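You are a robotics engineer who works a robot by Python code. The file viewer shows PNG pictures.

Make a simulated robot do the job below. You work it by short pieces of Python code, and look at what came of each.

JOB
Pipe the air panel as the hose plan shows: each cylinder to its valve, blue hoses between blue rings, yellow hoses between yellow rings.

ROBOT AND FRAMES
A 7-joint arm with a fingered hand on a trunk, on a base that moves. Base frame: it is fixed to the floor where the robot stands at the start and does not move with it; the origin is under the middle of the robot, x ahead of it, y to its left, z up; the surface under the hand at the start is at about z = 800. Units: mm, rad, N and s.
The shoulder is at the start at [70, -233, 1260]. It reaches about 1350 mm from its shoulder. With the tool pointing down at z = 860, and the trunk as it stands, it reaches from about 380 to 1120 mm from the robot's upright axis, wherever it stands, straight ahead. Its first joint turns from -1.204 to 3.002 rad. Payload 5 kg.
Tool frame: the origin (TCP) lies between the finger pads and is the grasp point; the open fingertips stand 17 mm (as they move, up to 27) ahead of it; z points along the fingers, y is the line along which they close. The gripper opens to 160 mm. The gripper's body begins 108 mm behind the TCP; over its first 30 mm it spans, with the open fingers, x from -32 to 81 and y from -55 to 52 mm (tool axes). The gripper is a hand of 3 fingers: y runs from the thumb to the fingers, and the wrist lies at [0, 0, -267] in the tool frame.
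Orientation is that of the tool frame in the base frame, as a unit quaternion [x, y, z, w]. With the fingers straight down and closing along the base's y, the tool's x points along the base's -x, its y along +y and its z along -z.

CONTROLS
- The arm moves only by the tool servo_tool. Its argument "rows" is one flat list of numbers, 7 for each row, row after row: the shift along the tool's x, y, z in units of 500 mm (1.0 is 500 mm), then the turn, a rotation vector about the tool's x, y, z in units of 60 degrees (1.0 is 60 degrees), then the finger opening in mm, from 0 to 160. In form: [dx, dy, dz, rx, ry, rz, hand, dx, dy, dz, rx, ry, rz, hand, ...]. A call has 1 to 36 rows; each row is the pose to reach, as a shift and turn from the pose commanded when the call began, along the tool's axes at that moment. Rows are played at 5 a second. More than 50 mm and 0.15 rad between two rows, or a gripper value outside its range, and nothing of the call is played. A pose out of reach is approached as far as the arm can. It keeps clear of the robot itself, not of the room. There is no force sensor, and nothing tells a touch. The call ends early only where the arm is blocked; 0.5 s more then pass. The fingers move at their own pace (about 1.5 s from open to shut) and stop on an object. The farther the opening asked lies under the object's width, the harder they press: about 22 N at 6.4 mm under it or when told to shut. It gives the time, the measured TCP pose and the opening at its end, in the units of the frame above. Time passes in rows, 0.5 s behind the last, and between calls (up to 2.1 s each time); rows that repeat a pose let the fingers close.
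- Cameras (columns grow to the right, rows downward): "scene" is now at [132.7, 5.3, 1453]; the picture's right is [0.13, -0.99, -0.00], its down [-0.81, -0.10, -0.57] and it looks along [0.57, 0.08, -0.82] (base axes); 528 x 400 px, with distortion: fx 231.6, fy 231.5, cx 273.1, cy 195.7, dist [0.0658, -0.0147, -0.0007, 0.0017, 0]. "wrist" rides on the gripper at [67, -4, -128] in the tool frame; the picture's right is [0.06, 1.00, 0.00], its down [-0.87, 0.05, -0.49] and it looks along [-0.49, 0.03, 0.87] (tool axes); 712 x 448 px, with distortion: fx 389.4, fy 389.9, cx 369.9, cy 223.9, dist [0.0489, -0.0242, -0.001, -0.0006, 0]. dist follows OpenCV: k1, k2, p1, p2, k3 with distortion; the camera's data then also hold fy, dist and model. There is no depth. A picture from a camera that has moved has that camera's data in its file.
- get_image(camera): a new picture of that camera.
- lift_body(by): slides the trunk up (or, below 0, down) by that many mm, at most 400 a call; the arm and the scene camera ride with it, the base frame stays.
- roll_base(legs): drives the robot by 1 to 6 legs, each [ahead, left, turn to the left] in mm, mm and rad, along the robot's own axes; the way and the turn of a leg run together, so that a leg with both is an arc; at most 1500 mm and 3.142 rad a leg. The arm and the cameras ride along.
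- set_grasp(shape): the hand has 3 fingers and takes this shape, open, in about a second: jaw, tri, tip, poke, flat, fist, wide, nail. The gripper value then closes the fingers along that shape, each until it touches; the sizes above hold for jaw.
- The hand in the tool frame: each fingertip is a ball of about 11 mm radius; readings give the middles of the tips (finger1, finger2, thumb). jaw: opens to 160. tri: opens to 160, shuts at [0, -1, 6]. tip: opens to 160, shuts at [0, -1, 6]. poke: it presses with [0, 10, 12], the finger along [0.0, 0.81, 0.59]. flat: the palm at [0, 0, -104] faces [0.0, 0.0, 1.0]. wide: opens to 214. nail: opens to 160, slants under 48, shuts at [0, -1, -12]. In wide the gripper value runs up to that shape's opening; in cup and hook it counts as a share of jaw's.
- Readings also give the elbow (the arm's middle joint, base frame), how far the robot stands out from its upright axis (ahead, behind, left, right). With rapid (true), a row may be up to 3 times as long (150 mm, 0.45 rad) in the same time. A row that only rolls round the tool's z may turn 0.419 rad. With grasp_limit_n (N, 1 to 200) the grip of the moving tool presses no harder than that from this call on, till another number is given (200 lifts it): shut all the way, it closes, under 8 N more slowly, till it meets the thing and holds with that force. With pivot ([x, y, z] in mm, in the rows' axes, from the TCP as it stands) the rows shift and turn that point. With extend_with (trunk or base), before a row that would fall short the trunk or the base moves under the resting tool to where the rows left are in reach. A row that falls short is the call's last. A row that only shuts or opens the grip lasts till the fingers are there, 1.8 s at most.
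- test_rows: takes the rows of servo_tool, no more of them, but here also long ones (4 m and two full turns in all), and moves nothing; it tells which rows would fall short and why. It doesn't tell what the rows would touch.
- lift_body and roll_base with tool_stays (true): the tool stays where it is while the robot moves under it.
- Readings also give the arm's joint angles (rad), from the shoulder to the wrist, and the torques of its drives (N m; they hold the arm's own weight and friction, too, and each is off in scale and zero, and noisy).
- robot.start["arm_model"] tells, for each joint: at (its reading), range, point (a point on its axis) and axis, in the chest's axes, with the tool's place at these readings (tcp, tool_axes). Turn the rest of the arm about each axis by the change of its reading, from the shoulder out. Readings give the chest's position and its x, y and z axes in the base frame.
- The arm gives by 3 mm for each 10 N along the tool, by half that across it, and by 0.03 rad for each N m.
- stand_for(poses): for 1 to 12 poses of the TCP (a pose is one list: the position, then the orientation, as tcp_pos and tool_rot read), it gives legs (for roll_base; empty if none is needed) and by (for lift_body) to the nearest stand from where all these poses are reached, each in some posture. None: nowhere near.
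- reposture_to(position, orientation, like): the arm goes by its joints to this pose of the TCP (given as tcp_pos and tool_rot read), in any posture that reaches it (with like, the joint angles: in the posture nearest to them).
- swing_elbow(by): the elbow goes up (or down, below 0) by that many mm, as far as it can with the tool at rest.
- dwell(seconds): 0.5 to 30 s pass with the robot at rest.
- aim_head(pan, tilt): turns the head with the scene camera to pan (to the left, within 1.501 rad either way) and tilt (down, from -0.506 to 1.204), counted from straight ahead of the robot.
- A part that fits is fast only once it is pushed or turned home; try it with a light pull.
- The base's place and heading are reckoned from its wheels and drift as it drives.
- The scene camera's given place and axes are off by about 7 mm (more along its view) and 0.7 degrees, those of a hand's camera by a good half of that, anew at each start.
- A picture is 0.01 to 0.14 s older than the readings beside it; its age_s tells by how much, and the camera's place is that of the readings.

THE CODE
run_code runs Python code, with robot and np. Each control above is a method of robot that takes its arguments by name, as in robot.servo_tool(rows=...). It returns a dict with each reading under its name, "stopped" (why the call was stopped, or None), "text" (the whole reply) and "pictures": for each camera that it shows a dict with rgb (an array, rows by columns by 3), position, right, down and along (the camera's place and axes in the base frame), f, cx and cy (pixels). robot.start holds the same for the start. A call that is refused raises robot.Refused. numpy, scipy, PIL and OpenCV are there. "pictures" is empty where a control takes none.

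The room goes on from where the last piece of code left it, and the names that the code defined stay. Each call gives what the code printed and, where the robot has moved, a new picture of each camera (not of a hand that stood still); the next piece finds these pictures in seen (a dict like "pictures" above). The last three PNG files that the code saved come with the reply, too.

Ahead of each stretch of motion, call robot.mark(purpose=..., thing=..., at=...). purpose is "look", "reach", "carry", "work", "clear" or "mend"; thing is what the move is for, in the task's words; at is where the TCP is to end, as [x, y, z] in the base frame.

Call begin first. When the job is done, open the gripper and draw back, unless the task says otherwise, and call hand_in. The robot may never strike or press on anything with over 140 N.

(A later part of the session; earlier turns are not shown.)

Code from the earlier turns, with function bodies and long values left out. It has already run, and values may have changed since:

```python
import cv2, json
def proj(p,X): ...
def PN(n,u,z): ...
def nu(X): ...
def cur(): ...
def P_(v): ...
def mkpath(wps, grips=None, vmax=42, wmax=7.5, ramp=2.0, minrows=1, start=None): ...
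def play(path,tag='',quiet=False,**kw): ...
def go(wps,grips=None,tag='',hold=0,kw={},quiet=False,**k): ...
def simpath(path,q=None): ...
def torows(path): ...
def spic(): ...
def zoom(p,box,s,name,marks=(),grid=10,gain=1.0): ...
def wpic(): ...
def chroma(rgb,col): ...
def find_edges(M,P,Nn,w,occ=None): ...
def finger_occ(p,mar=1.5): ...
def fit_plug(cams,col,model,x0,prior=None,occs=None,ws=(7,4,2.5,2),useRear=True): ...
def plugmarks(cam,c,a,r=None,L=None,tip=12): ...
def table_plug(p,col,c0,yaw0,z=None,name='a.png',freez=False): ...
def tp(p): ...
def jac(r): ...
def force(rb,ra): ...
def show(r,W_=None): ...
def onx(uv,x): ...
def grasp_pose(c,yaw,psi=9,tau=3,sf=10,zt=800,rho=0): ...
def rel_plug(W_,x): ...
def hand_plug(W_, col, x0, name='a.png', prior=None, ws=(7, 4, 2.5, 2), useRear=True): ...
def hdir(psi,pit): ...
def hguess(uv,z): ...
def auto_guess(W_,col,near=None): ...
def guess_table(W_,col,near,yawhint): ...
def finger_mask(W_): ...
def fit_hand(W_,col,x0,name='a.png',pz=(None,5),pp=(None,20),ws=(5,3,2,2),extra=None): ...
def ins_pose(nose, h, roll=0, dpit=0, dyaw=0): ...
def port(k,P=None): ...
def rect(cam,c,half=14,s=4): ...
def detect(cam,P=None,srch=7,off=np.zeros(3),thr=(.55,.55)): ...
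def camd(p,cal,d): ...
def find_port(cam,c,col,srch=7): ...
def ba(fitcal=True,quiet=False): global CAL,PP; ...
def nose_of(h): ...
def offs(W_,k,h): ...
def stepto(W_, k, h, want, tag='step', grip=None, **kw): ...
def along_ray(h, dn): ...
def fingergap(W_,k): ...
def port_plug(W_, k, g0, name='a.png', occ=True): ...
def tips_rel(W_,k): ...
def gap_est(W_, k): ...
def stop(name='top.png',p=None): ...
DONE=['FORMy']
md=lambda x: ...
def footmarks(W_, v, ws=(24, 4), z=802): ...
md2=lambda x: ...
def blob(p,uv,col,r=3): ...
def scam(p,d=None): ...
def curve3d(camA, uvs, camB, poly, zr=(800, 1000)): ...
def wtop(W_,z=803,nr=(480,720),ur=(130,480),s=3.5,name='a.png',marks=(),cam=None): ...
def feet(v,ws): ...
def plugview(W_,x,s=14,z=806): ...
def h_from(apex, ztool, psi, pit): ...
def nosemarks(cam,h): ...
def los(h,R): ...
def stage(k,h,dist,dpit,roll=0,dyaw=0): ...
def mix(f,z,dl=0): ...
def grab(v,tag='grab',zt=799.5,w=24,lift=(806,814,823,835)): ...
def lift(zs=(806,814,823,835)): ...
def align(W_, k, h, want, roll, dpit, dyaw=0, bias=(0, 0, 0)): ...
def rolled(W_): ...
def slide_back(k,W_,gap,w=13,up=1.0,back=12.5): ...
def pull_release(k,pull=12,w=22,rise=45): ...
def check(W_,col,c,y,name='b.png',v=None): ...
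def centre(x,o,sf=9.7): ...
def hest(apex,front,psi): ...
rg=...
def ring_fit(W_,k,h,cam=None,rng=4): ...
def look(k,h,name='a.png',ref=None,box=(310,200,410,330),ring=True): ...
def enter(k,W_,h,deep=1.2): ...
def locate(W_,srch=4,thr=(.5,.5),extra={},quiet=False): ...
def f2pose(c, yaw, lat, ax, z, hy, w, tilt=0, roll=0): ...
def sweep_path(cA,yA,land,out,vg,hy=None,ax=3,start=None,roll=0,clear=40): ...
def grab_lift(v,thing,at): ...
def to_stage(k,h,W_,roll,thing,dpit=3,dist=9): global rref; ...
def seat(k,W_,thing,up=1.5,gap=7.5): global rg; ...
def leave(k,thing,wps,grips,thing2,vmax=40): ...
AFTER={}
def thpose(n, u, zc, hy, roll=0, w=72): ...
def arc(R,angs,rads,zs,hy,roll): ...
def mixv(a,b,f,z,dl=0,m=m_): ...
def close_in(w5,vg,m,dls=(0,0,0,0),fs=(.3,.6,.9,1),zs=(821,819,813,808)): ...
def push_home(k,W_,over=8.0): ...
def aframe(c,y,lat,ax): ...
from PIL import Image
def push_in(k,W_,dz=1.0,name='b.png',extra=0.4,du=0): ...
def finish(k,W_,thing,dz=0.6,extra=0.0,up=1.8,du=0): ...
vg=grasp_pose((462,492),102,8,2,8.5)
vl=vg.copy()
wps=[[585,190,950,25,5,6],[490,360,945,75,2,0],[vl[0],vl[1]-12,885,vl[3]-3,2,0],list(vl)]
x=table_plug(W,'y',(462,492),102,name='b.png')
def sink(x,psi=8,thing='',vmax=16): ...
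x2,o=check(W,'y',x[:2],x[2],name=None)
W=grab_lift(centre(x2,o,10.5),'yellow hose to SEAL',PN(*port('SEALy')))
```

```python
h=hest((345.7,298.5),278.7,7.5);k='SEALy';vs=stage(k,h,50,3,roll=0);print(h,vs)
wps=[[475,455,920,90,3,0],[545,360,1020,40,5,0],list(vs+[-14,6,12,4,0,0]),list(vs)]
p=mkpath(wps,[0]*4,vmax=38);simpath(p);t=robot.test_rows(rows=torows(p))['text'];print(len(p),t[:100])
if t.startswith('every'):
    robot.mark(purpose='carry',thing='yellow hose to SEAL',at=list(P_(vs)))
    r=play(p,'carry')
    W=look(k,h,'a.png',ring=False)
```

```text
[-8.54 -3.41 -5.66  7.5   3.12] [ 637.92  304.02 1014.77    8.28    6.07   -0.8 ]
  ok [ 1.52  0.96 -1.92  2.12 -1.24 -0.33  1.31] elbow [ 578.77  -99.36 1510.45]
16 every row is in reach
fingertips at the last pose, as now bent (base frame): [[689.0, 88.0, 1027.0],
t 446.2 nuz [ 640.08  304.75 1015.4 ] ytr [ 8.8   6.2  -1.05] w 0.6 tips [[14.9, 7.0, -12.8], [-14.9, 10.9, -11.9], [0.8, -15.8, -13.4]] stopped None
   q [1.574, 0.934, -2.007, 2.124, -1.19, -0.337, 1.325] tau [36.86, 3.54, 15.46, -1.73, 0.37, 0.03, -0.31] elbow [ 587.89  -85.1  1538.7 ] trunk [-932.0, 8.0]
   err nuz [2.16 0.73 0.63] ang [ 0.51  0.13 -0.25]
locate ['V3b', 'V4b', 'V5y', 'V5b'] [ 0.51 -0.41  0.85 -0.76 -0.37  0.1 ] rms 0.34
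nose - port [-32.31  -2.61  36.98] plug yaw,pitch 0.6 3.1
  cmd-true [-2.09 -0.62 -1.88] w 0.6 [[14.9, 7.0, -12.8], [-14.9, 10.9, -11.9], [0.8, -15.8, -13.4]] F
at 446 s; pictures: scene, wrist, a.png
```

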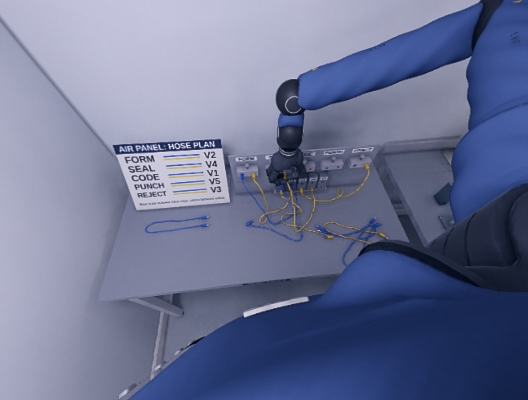

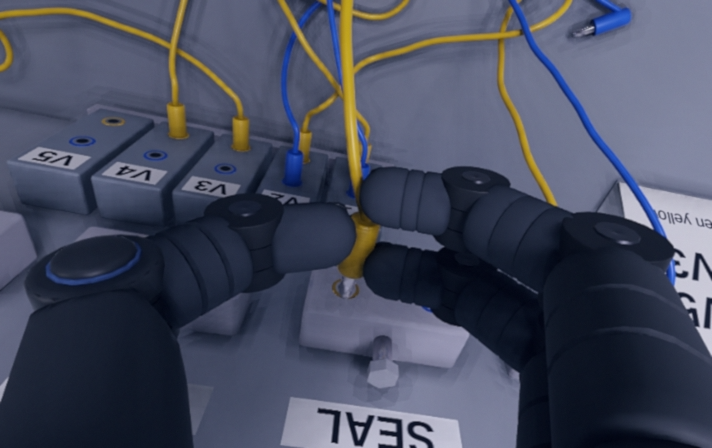

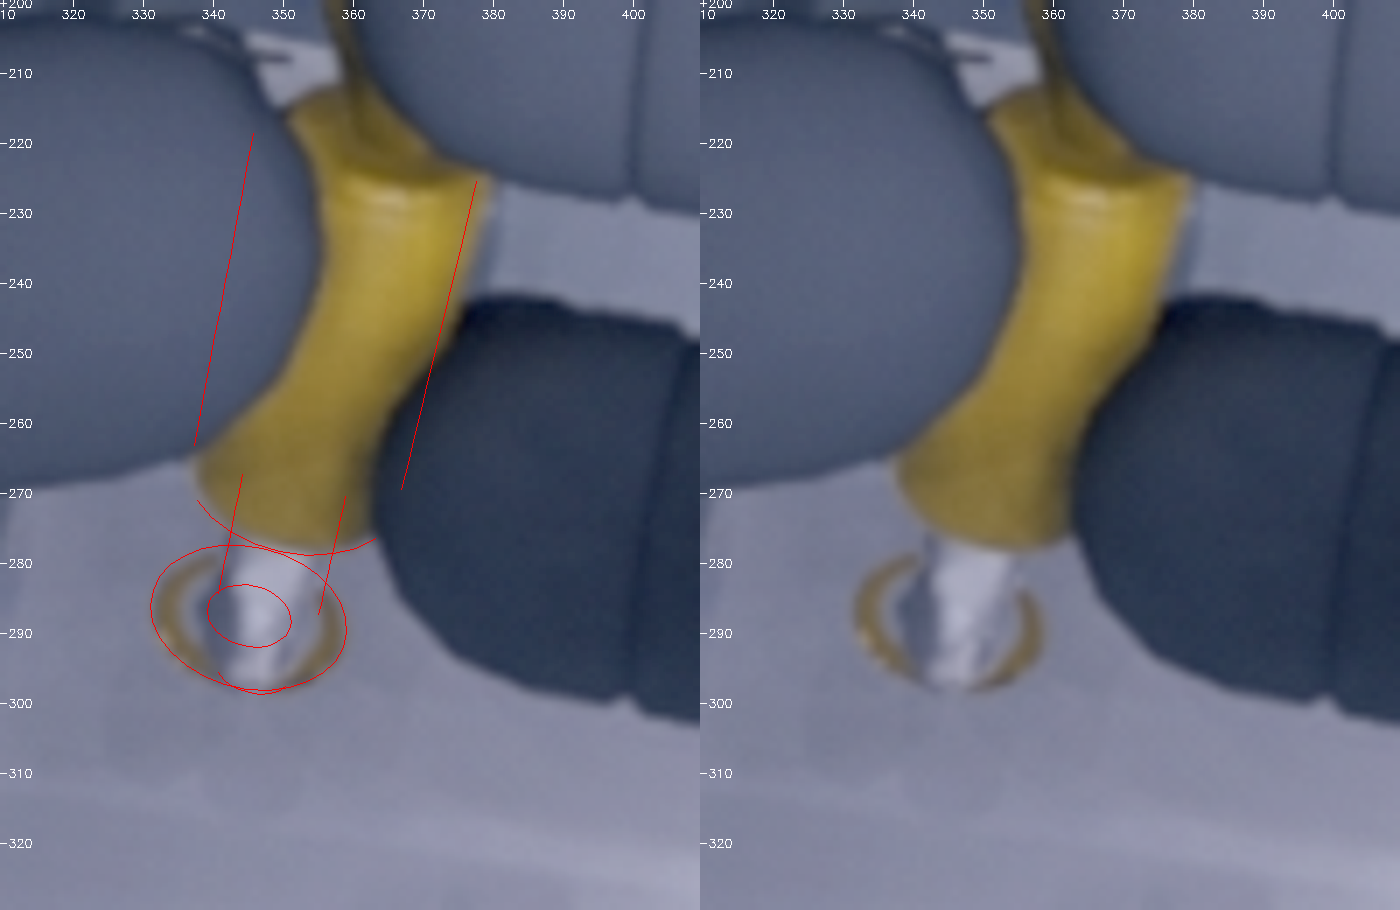

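```python
h=hest((345.3,298.4),278.2,8)
W=to_stage(k,h,W,0,'yellow hose to SEAL',dpit=3)
```

```text
locate ['CODEy', 'V3b', 'V4b', 'V5y', 'V5b'] [-1.48 -0.33  0.3   0.25 -0.62 -0.35] rms 0.42
  ring shift [0.4 0.2] score 46.9 n 37
nose - port [-6.09 -0.82  8.35] plug yaw,pitch 0.1 3.3
  cmd-true [-1.02  0.18 -2.81] w 0.6 [[14.9, 7.0, -12.8], [-14.9, 10.9, -11.9], [0.8, -15.8, -13.4]] F
at 448 s; pictures: scene, wrist, a.png
```

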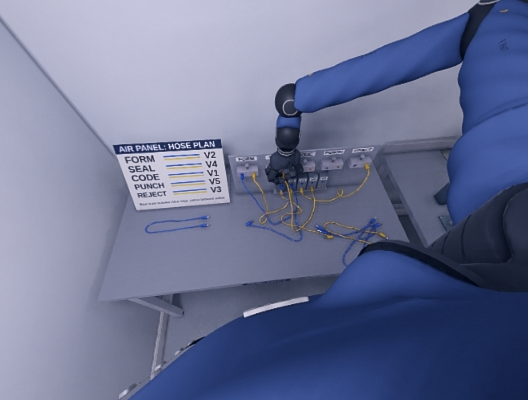

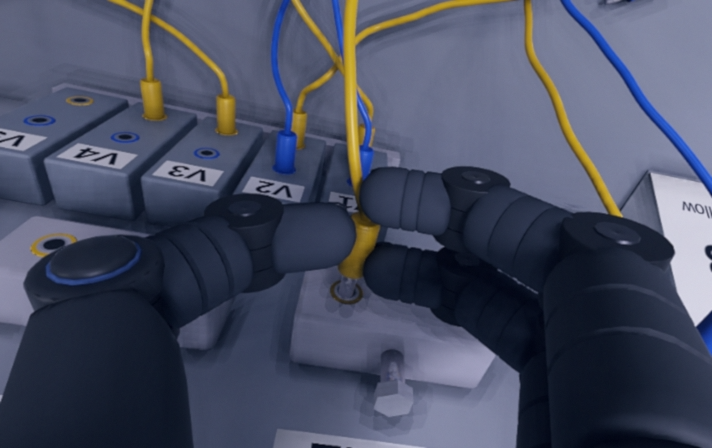

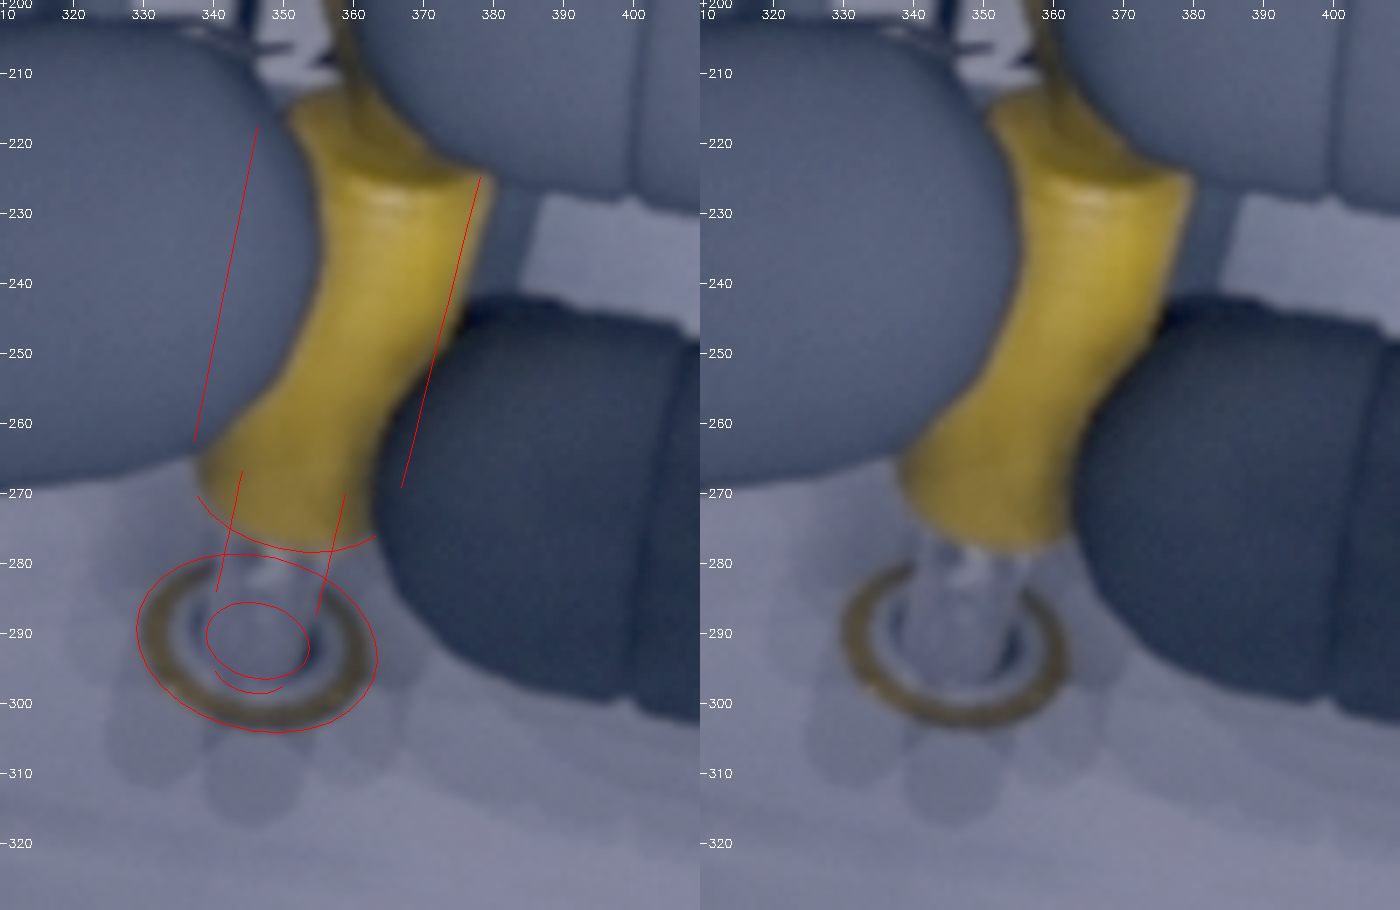

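```python
W=enter(k,W,h,deep=0.6)
```

```text
locate ['CODEy', 'V3b', 'V4b', 'V5y', 'V5b'] [ 0.06  0.55  0.84 -0.89  0.71 -0.9 ] rms 0.6
  ring shift [0.8 0. ] score 42.9 n 54
nose - port [ 1.72  1.01 -0.83] plug yaw,pitch 0.1 3.3
  cmd-true [-1.32 -0.79 -2.4 ] w 0.6 [[14.9, 7.0, -12.8], [-14.9, 10.9, -11.9], [0.8, -15.8, -13.4]] F [ 2.65  4.44 -6.49]
  tips to face [39.2, 10.4, 20.9]
at 449 s; pictures: scene, wrist, a.png
```

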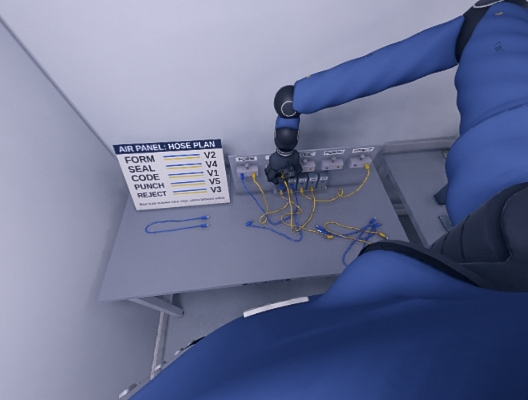

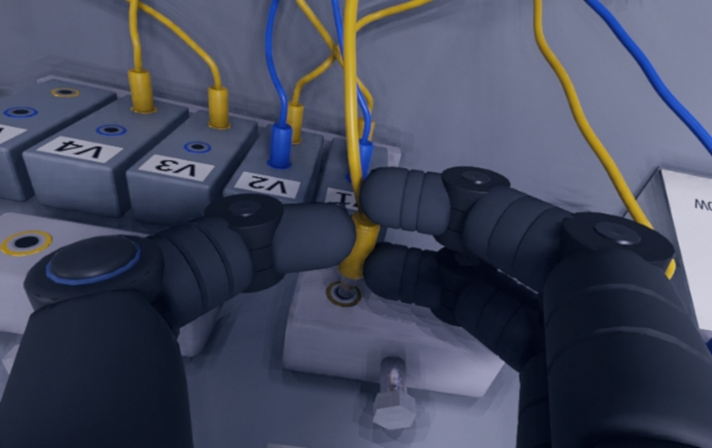

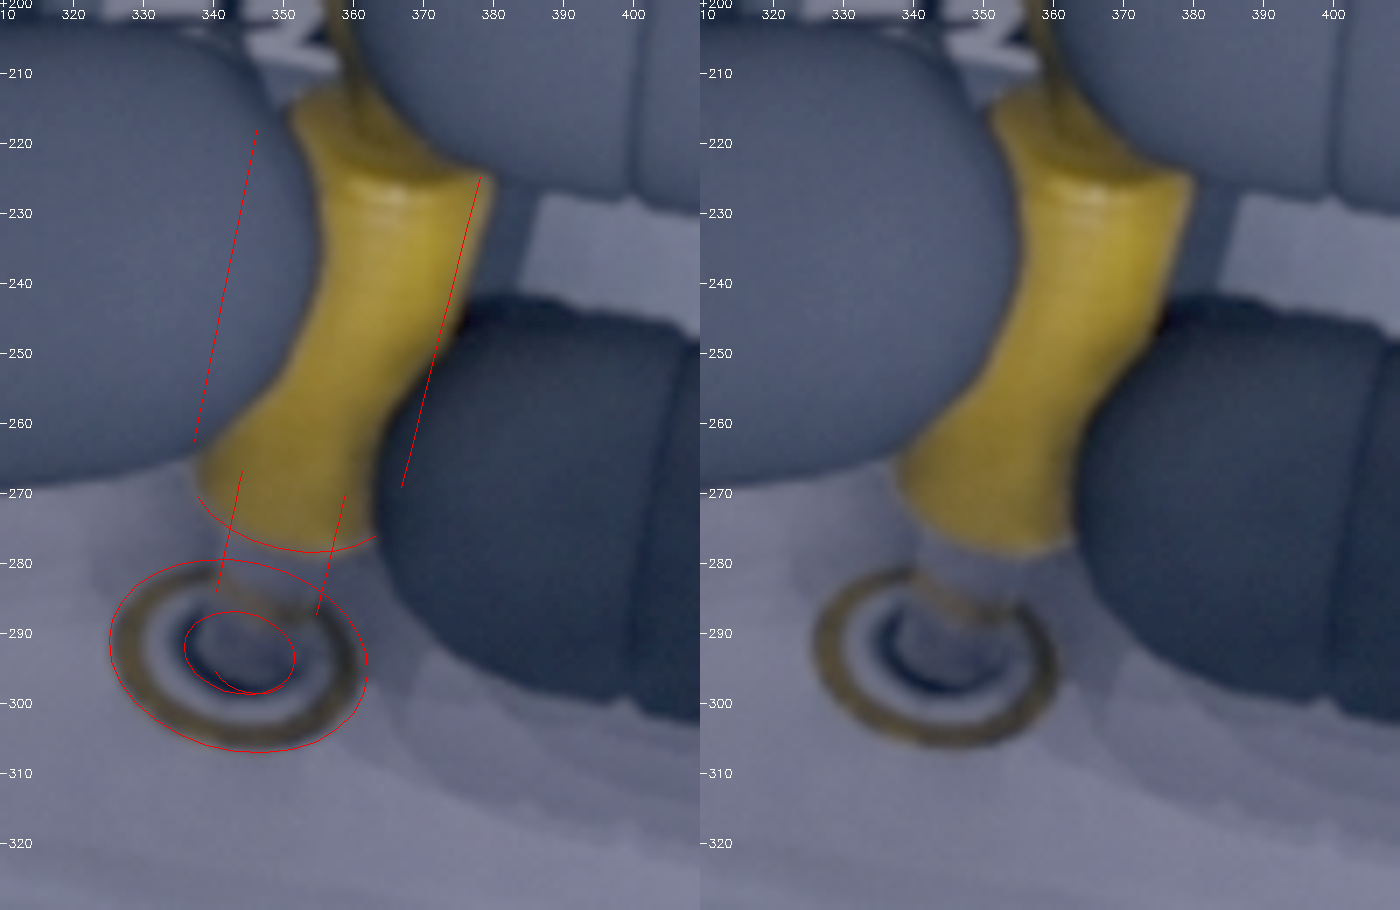

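```python
W=finish(k,W,'yellow hose at SEAL',dz=0.8,extra=0.3,du=-0.8)
```

```text
tips rel port [[-49.3, 7.3, 2.2], [-20.5, 15.7, 4.2], [-32.0, -13.1, 4.7]]
push in 12.1
locate ['V3b', 'V4b', 'V5y'] [-0.43  0.87  0.02 -0.03  0.36  0.03] rms 0.3
  ring shift [0.  0.2] score 44.8 n 22
nose - port [11.24  0.27 -1.2 ] plug yaw,pitch 0.1 2.8
  cmd-true [ 1.37 -0.81 -1.54] w 0.7 [[14.9, 7.0, -12.8], [-14.9, 10.9, -11.9], [0.8, -15.8, -13.4]] F [-7.29  1.67 -0.42]
gap 7.5
  tips rel port [[-39.8, 6.5, 2.3], [-11.0, 14.9, 4.1], [-22.4, -13.9, 4.6]]
  tips rel port [[-39.8, 6.5, 2.3], [-11.0, 14.9, 4.1], [-22.4, -13.9, 4.6]]
hole px [349.8 276.6] sleeve front 272
  tips rel port [[-39.8, 6.5, 2.3], [-11.0, 14.9, 4.1], [-22.4, -13.9, 4.6]]
slide -22.3 -1.5 -2.6
locate ['SEALb', 'V3b', 'V4b', 'V5y', 'V5b'] [-0.21  0.97 -0.49  0.17  0.38 -0.35] rms 0.42
nose - port [-7.66 -1.65 -2.82] plug yaw,pitch 0.1 2.8
  cmd-true [-2.   -0.4  -2.46] w 13.5 [[15.3, 16.6, -11.7], [-15.2, 17.7, -11.8], [0.8, -19.1, -12.3]] F [0.1  0.99 1.56]
SEALy gap [ 5.36 -0.11 -0.63  0.13 -2.38] rms 1.62 n 34
  tips rel port [[-60.4, 14.0, -0.6], [-30.6, 19.8, 2.3], [-40.7, -19.0, 1.9]]
  tips rel port [[-60.4, 14.0, -0.6], [-30.6, 19.8, 2.3], [-40.7, -19.0, 1.9]]
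push 15.3
locate ['CODEy', 'V3b', 'V4b', 'V5y', 'V5b'] [ 0.81 -0.13  0.25 -0.02 -0.89 -0.17] rms 0.41
nose - port [ 1.7  -0.87 -3.03] plug yaw,pitch 0.4 3.2
  cmd-true [ 3.92 -0.99 -1.51] w 0.1 [[15.7, 3.3, -11.4], [-15.0, 12.0, -12.6], [-0.1, -6.8, -14.8]] F [-13.88   0.98  -0.48]
1.7
  tips rel port [[-49.4, 1.3, -1.3], [-20.8, 14.8, 2.8], [-32.6, -6.1, 3.9]]
at 455 s; pictures: scene, wrist, c.png, b.png, a.png
```

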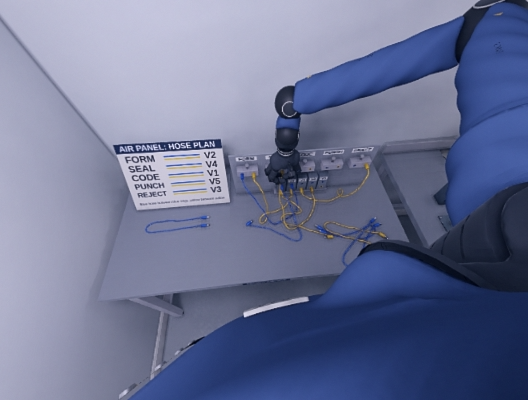

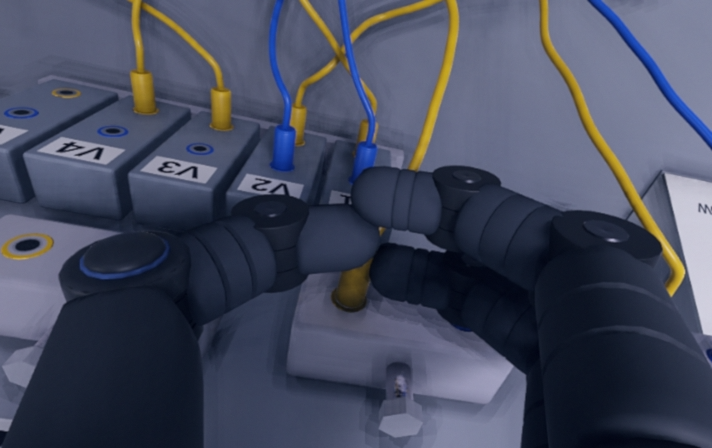

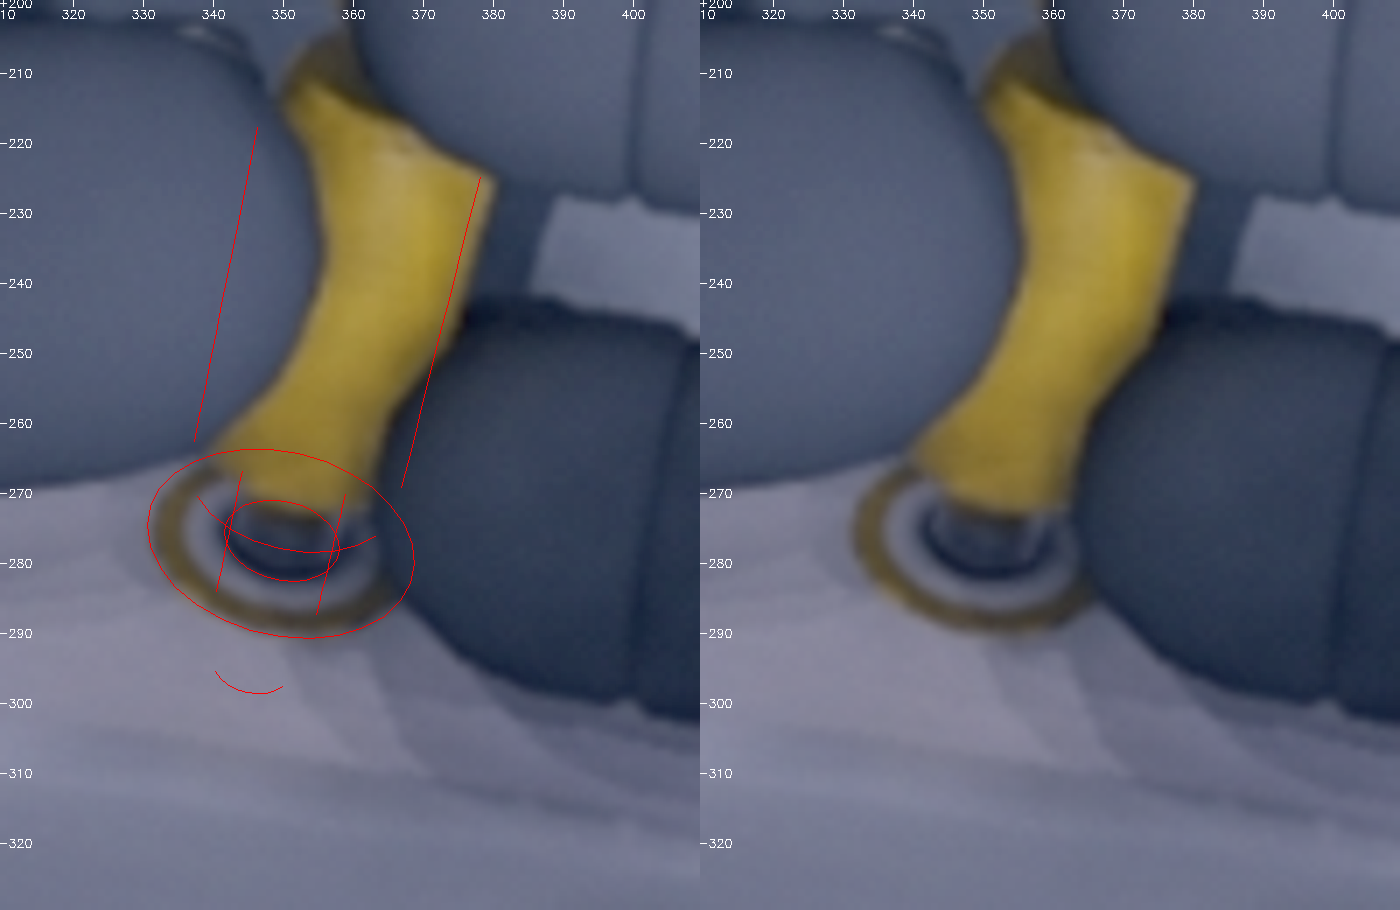

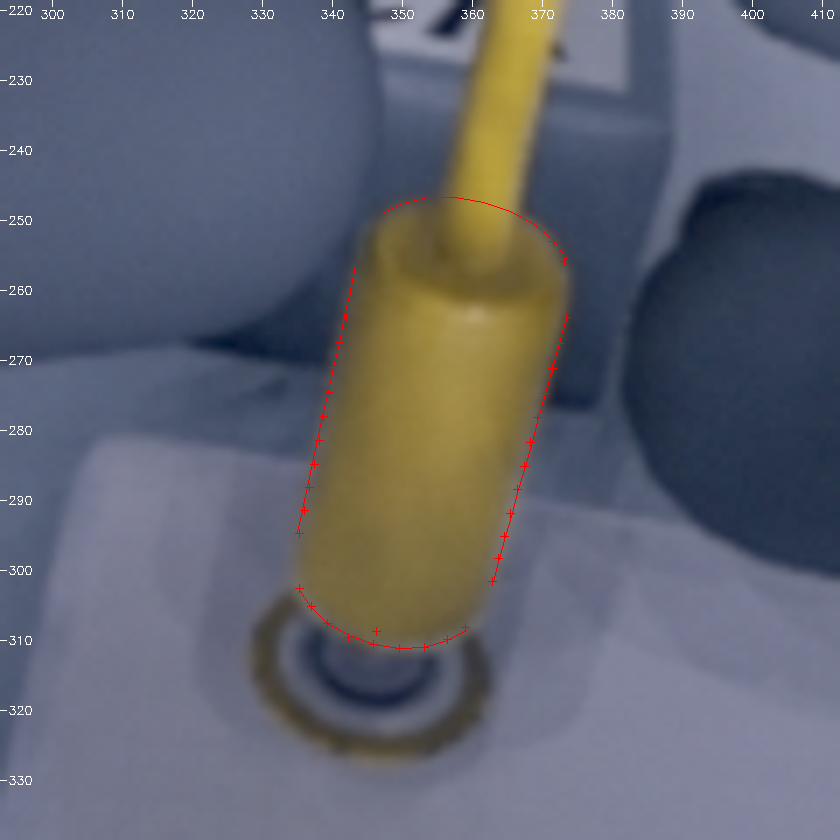

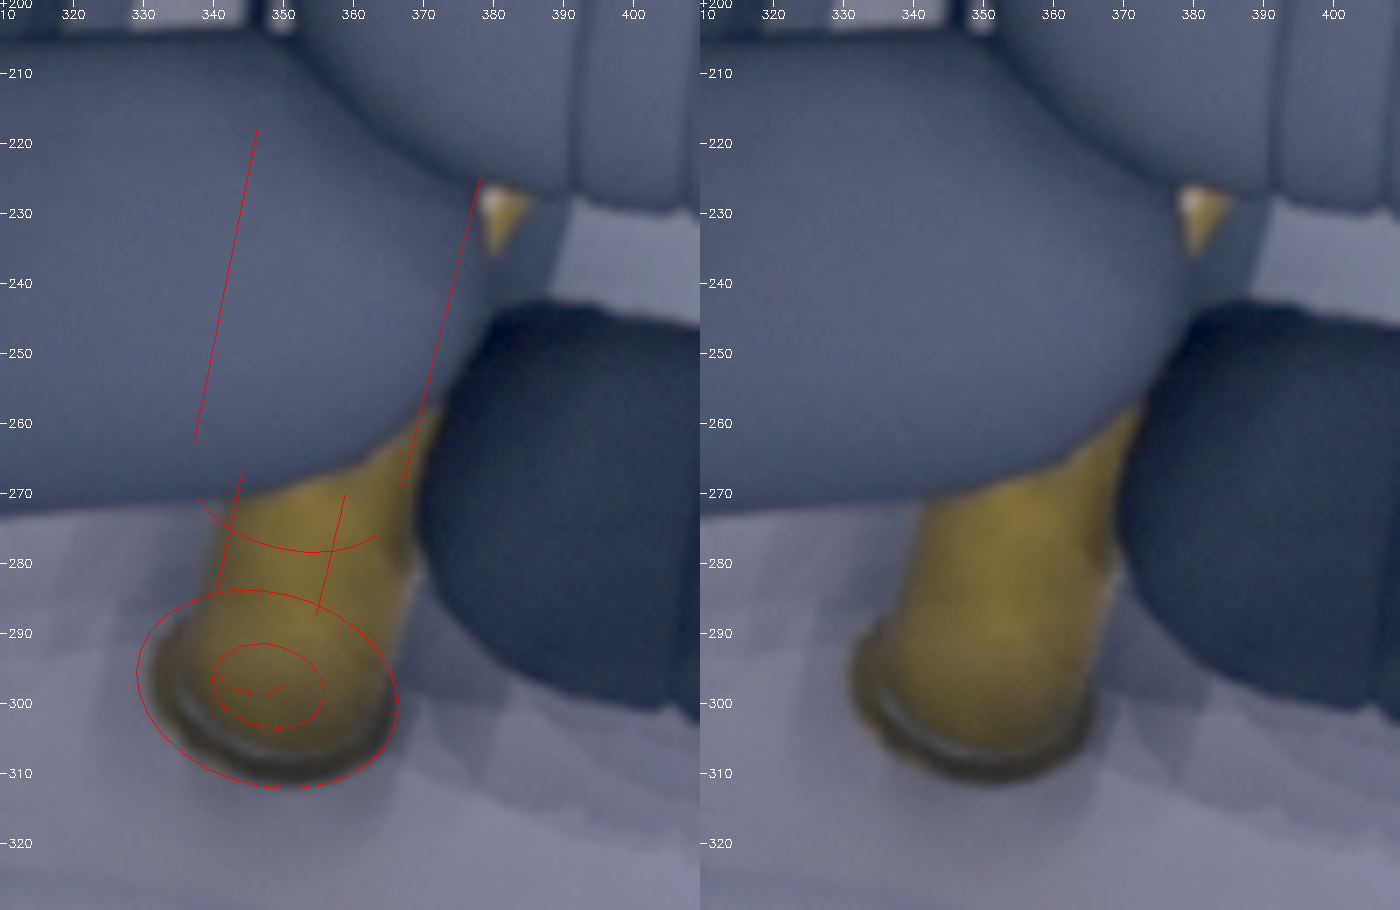

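```python
print(AFTER.keys())
ims=[]
for kk in ['FORMy','REJECTy','FORMb','V4y']:
    if kk in AFTER:
        A=AFTER[kk];q=proj(A['cam'],PN(*port(kk)));x0,y0=int(q[0])-25,int(q[1])-35
        ims.append(zoom(A,(x0,y0,x0+50,y0+55),7,None,gain=1.6));print(kk,gap_est(A,kk))
q=proj(W['cam'],PN(*port(k)));x0,y0=int(q[0])-25,int(q[1])-35
ims.append(zoom(W,(x0,y0,x0+50,y0+55),7,None,gain=1.6))
Image.fromarray(np.hstack(ims)).save('a.png')
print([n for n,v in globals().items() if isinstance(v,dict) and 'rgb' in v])
```

```text
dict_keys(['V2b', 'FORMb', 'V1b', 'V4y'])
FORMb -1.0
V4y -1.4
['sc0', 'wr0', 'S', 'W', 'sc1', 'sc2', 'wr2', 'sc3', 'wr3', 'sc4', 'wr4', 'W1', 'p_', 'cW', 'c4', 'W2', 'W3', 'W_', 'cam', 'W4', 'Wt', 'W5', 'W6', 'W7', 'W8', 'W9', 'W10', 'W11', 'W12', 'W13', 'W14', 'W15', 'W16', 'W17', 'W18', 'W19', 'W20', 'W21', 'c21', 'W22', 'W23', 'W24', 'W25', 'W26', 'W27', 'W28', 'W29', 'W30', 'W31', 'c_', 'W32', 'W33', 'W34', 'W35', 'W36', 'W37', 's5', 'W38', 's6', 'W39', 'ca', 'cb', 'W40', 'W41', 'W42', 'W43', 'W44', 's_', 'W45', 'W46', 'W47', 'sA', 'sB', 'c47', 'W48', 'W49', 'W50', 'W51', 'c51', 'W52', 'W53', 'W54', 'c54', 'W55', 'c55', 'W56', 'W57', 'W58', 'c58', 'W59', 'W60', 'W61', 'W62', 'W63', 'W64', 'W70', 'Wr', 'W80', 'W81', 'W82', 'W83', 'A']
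at 455 s; pictures: a.png
```

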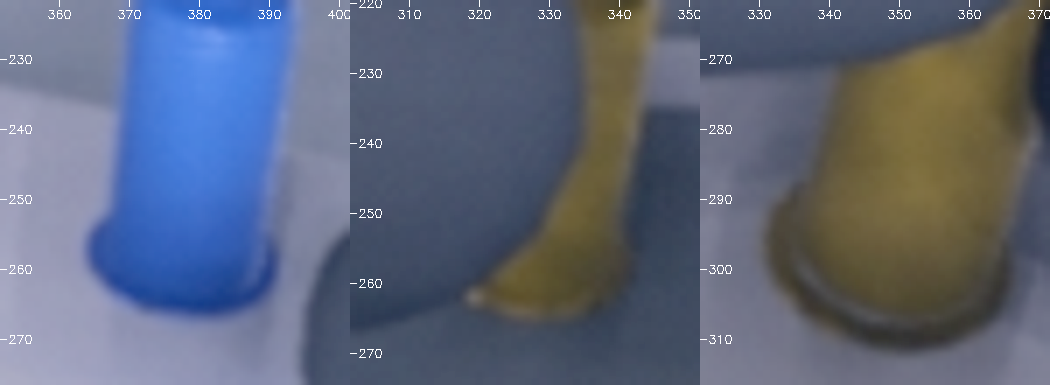

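```python
v=cur();v[:3]+=[3.5,0,-1.0]
go([v],[0],'push home',vmax=2,ramp=1,quiet=True,kw=dict(grasp_limit_n=5))
W=look(k,h,'a.png',rg,ring=False);print(gap_est(W,k));tips_rel(W,k)
```

```text
locate ['CODEy', 'V3b', 'V4b', 'V5y', 'V5b'] [-0.19  1.15 -0.2  -1.41 -0.06  0.44] rms 0.66
nose - port [ 2.48 -1.52 -2.68] plug yaw,pitch 0.4 3.2
  cmd-true [ 6.64 -0.32 -2.86] w 0.1 [[15.7, 3.3, -11.4], [-15.0, 12.0, -12.6], [-0.1, -6.8, -14.8]] F [-21.63  -1.02   0.22]
-1.4
  tips rel port [[-48.6, 0.6, -0.9], [-20.0, 14.2, 3.1], [-31.9, -6.8, 4.2]]
at 456 s; pictures: scene, wrist, a.png
```

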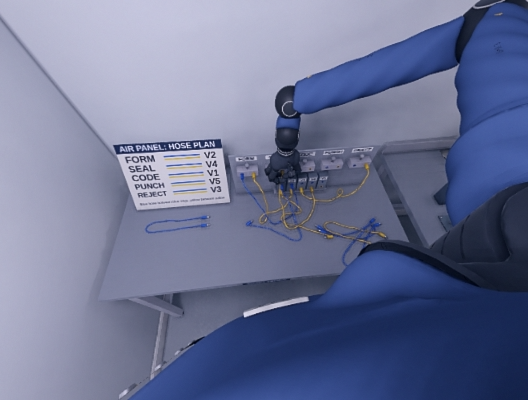

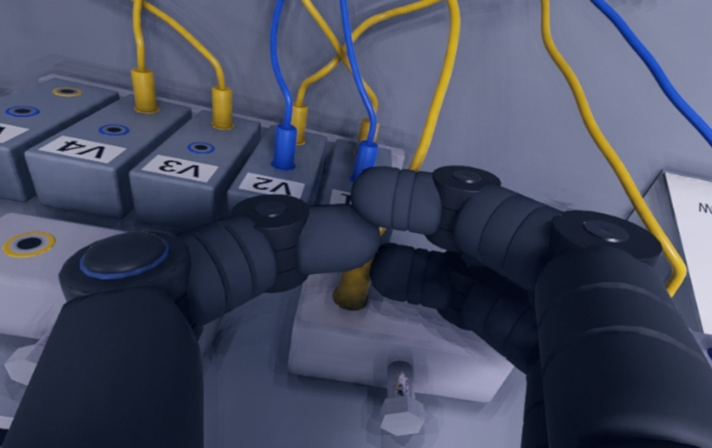

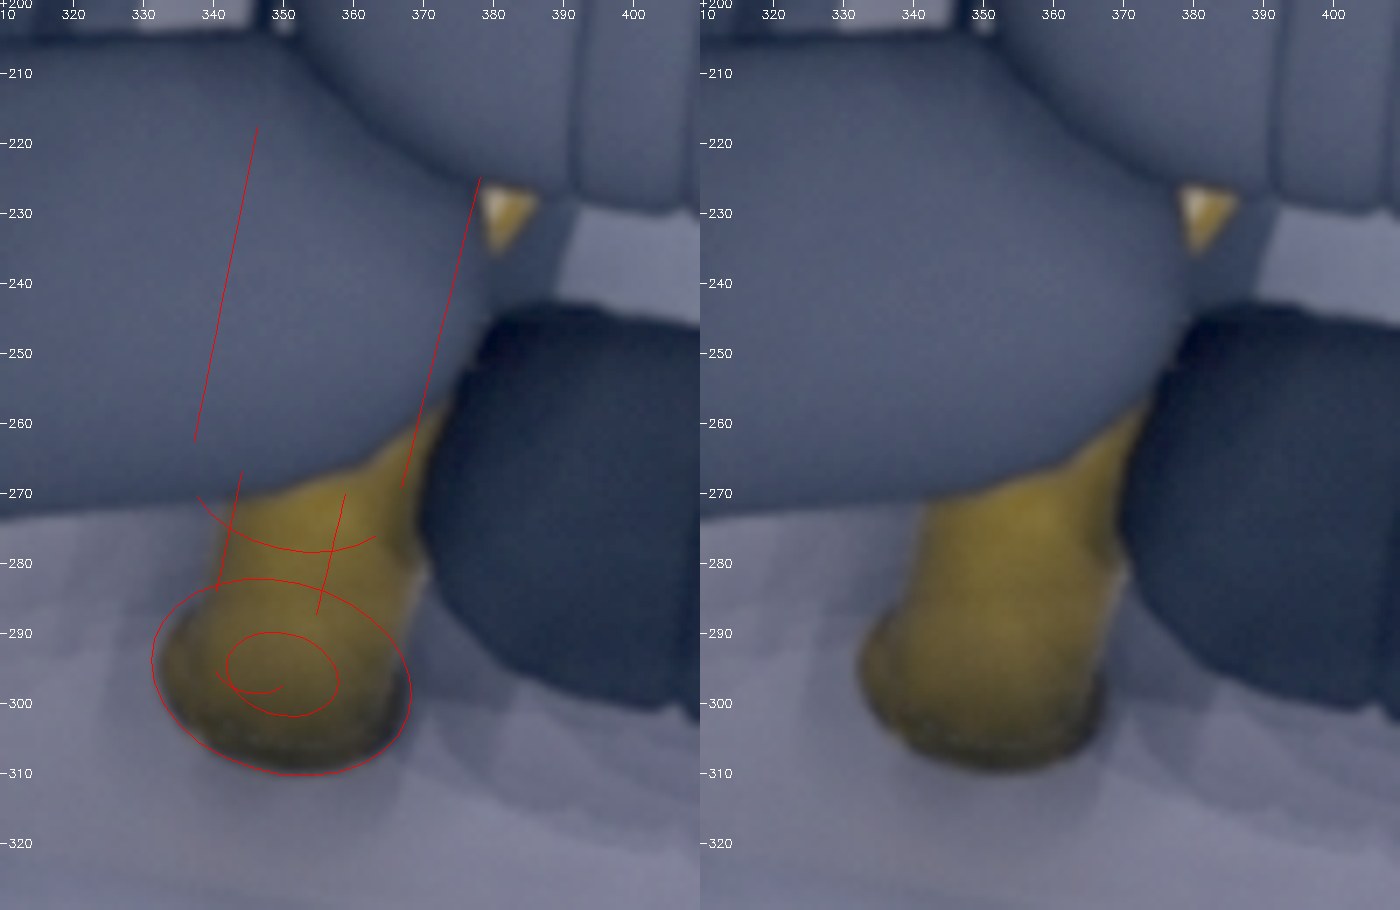

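```python
ims=[];lab=[]
for n,v in list(globals().items()):
    if isinstance(v,dict) and 'rgb' in v and 'true' in v and 'cam' in v:
        t=nu(v['true'][0])
        for kk in DONE+['SEALy']:
            d=t-port(kk)
            if -48<d[0]<-26 and abs(d[1])<12 and -25<d[2]<0:
                g=gap_est(v,kk);print(n,kk,d.round(1),g)
                if g<3:
                    q=proj(v['cam'],PN(*port(kk)));x0,y0=int(q[0])-24,int(q[1])-25
                    im=zoom(v,(x0,y0,x0+48,y0+45),7,None,gain=1.9).copy();cv2.putText(im,n+' '+kk,(60,300),0,.7,(255,255,255),2);ims.append(im)
while len(ims)%4: ims.append(ims[0]*0)
Image.fromarray(np.vstack([np.hstack(ims[i:i+4]) for i in range(0,len(ims),4)])).save('a.png')
```

```text
W SEALy [-31.6  -0.1 -10.7] -1.4
W2 V1y [-35.7  -0.3  -7.4] 15.9
W23 FORMy [-36.4   1.5  -4.7] 15.7
W24 FORMy [-32.5  -0.3  -6.7] 13.7
W25 FORMy [-28.7  -0.4  -7.4] 13.9
W26 FORMy [-29.6   0.3  -7.8] 13.9
W27 FORMy [-29.1   0.4  -8.2] 14.0
W28 FORMy [-31.    0.2  -7. ] 13.2
W29 FORMy [-34.7   0.5  -8. ] -1.5
W30 FORMy [-31.2   1.   -7.2] 13.3
W31 FORMy [-29.7   0.9  -7.8] 13.6
W32 FORMy [-27.4   1.2  -8.3] 11.4
W36 FORMy [-43.1   0.3 -10.9] 7.9
at 456 s; pictures: a.png
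```

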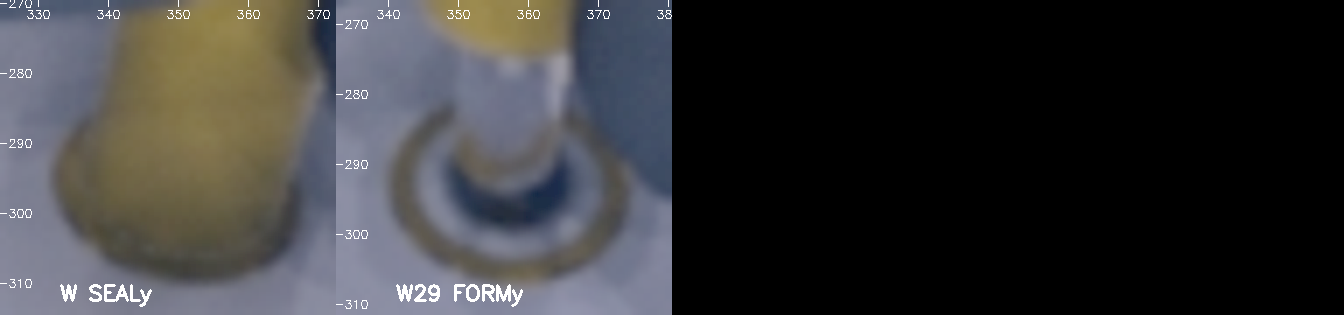

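```python
DONE.append(k)
S=spic();wtop(S,805,(300,760),(-230,520),2,'top.png',cam=scam(S))
zoom(S,(235,160,400,275),9,'a.png',gain=1.3)
```

```text
at 456 s; pictures: top.png, a.png
```

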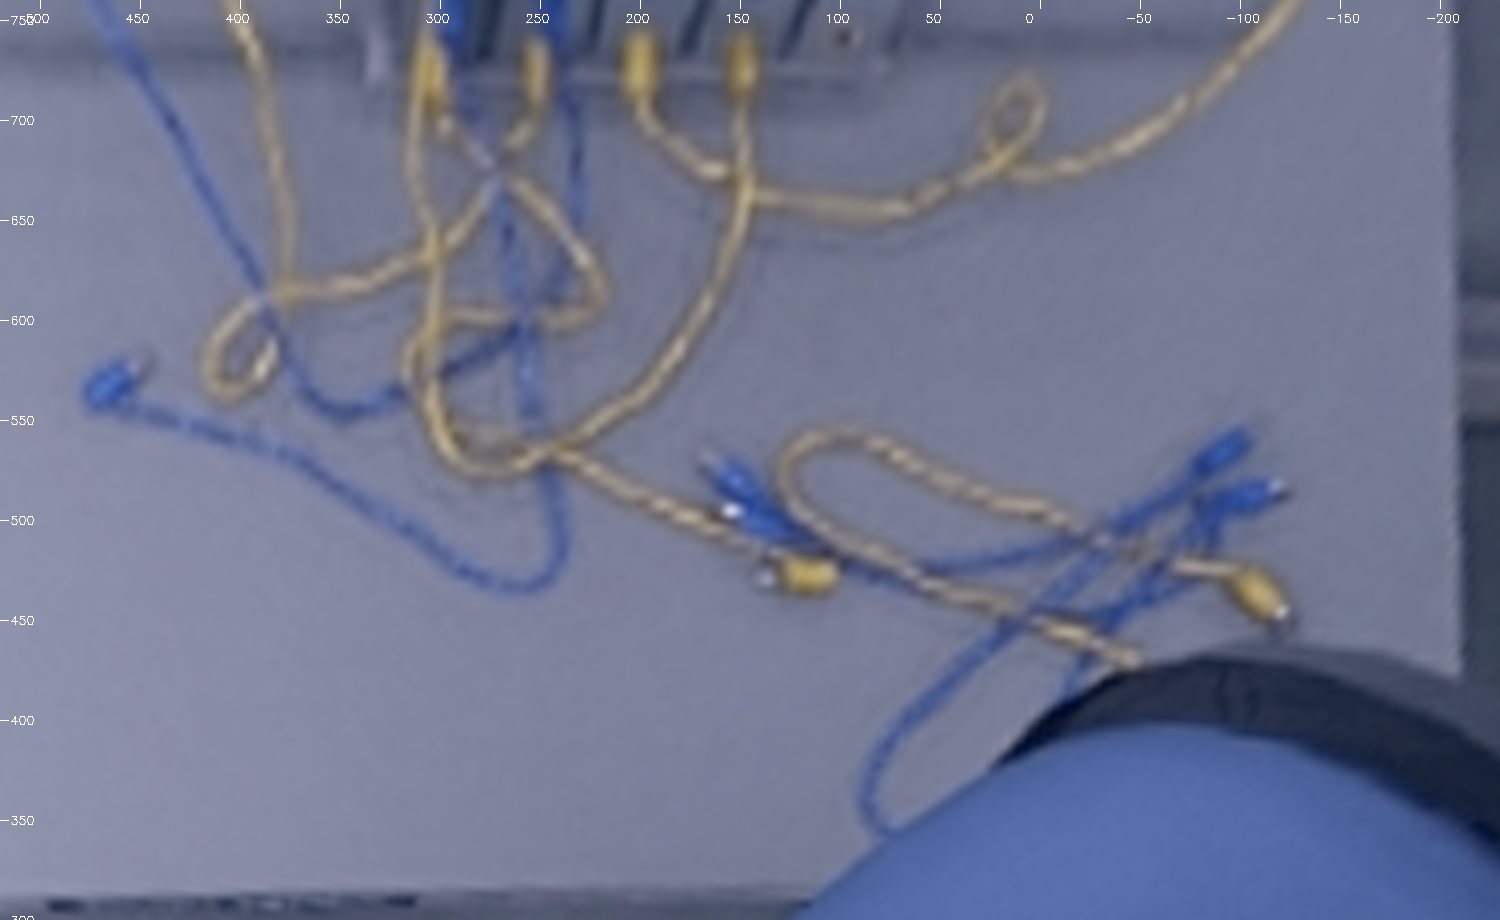

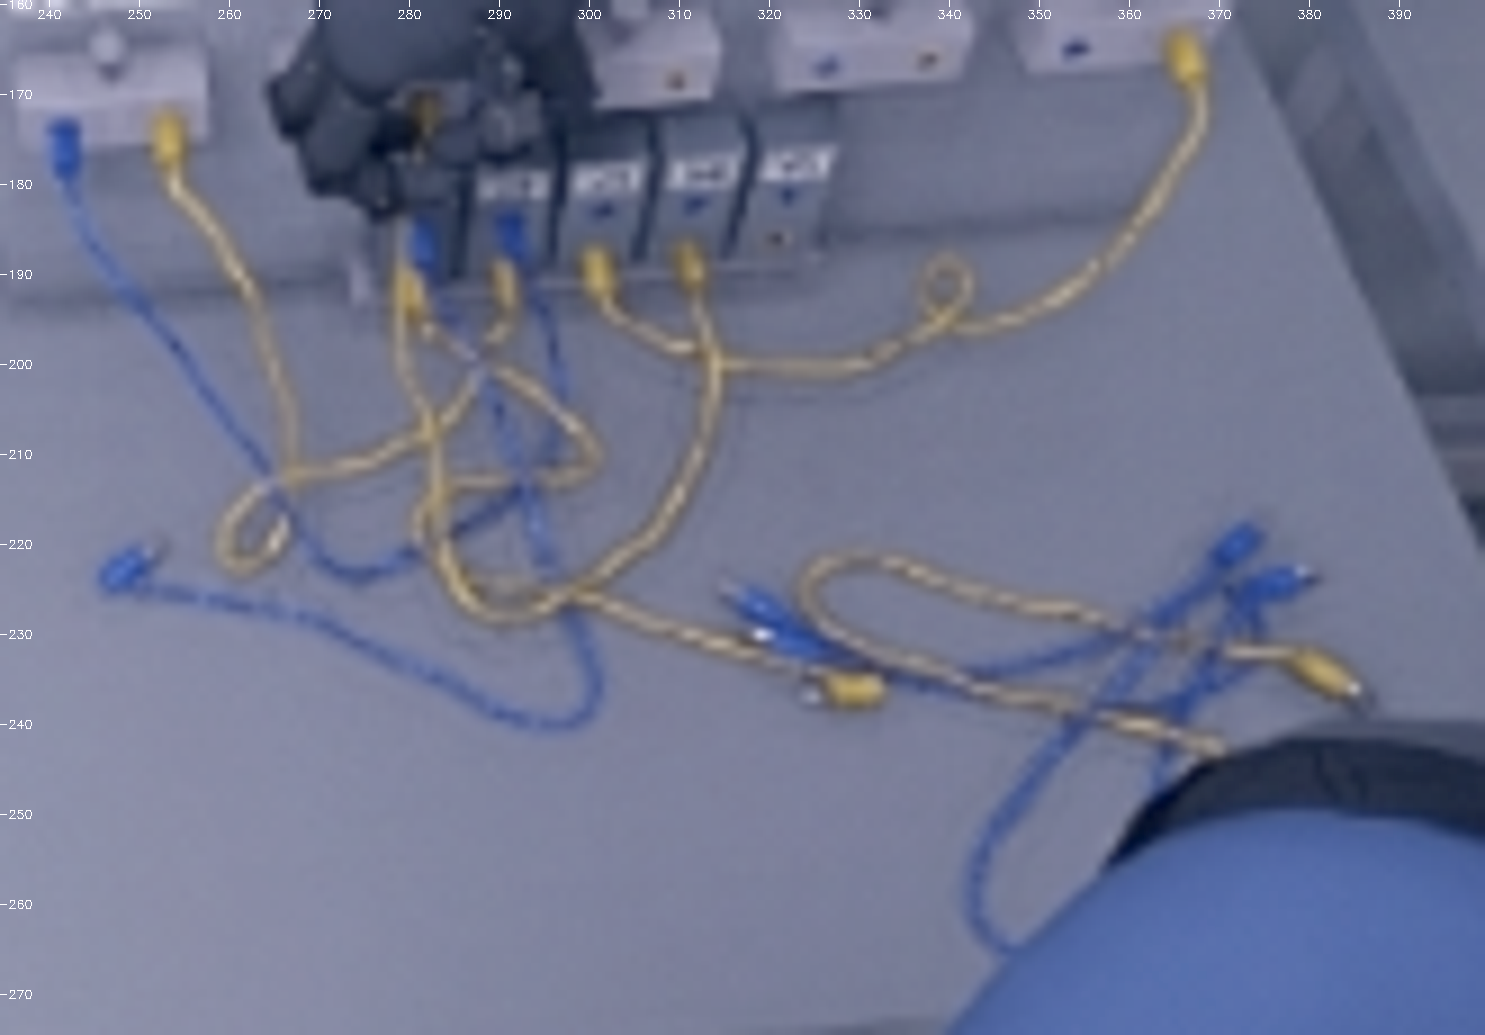

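```python
vl=[522,-80,885,-45,0,0]
wps=[[600,220,1035,-2,3,0],[535,20,975,-32,1,0],vl]
r0=leave('SEALy','yellow hose at SEAL',wps,[36,60,72],'blue hose for REJECT, first plug')
W=wpic();wtop(W,806,(380,620),(-190,70),5,'b.png')
A=AFTER['SEALy'];q=proj(A['cam'],PN(*port('SEALy')));zoom(A,(int(q[0])-40,int(q[1])-60,int(q[0])+40,int(q[1])+25),8,'a.png',gain=1.6);print(gap_est(A,'SEALy'))
```

```text
14
  ok [ 1.09  1.57 -1.87  1.98 -0.84 -0.28  1.42] elbow [ 309.   -321.94 1525.74]
SEALy gap [-1.47 -0.43  6.21  0.17  0.4 ] rms 0.91 n 29
t 461.5 nuz [522.27 -80.95 887.  ] ytr [-44.81   0.12  -0.19] w 72.3 tips [[15.2, 46.9, 6.0], [-15.7, 47.3, 6.0], [-0.6, -47.8, 4.1]] stopped None
   q [1.339, 1.583, -2.105, 2.0, -0.852, -0.3, 1.422] tau [9.76, 12.13, 13.94, -2.63, 0.3, 0.29, -0.22] elbow [ 305.14 -318.57 1530.1 ] trunk [-942.0, -3.0]
   err nuz [ 0.27 -0.95  2.  ] ang [ 0.19  0.12 -0.19]
-1.3
at 462 s; pictures: scene, wrist, b.png, a.png
```

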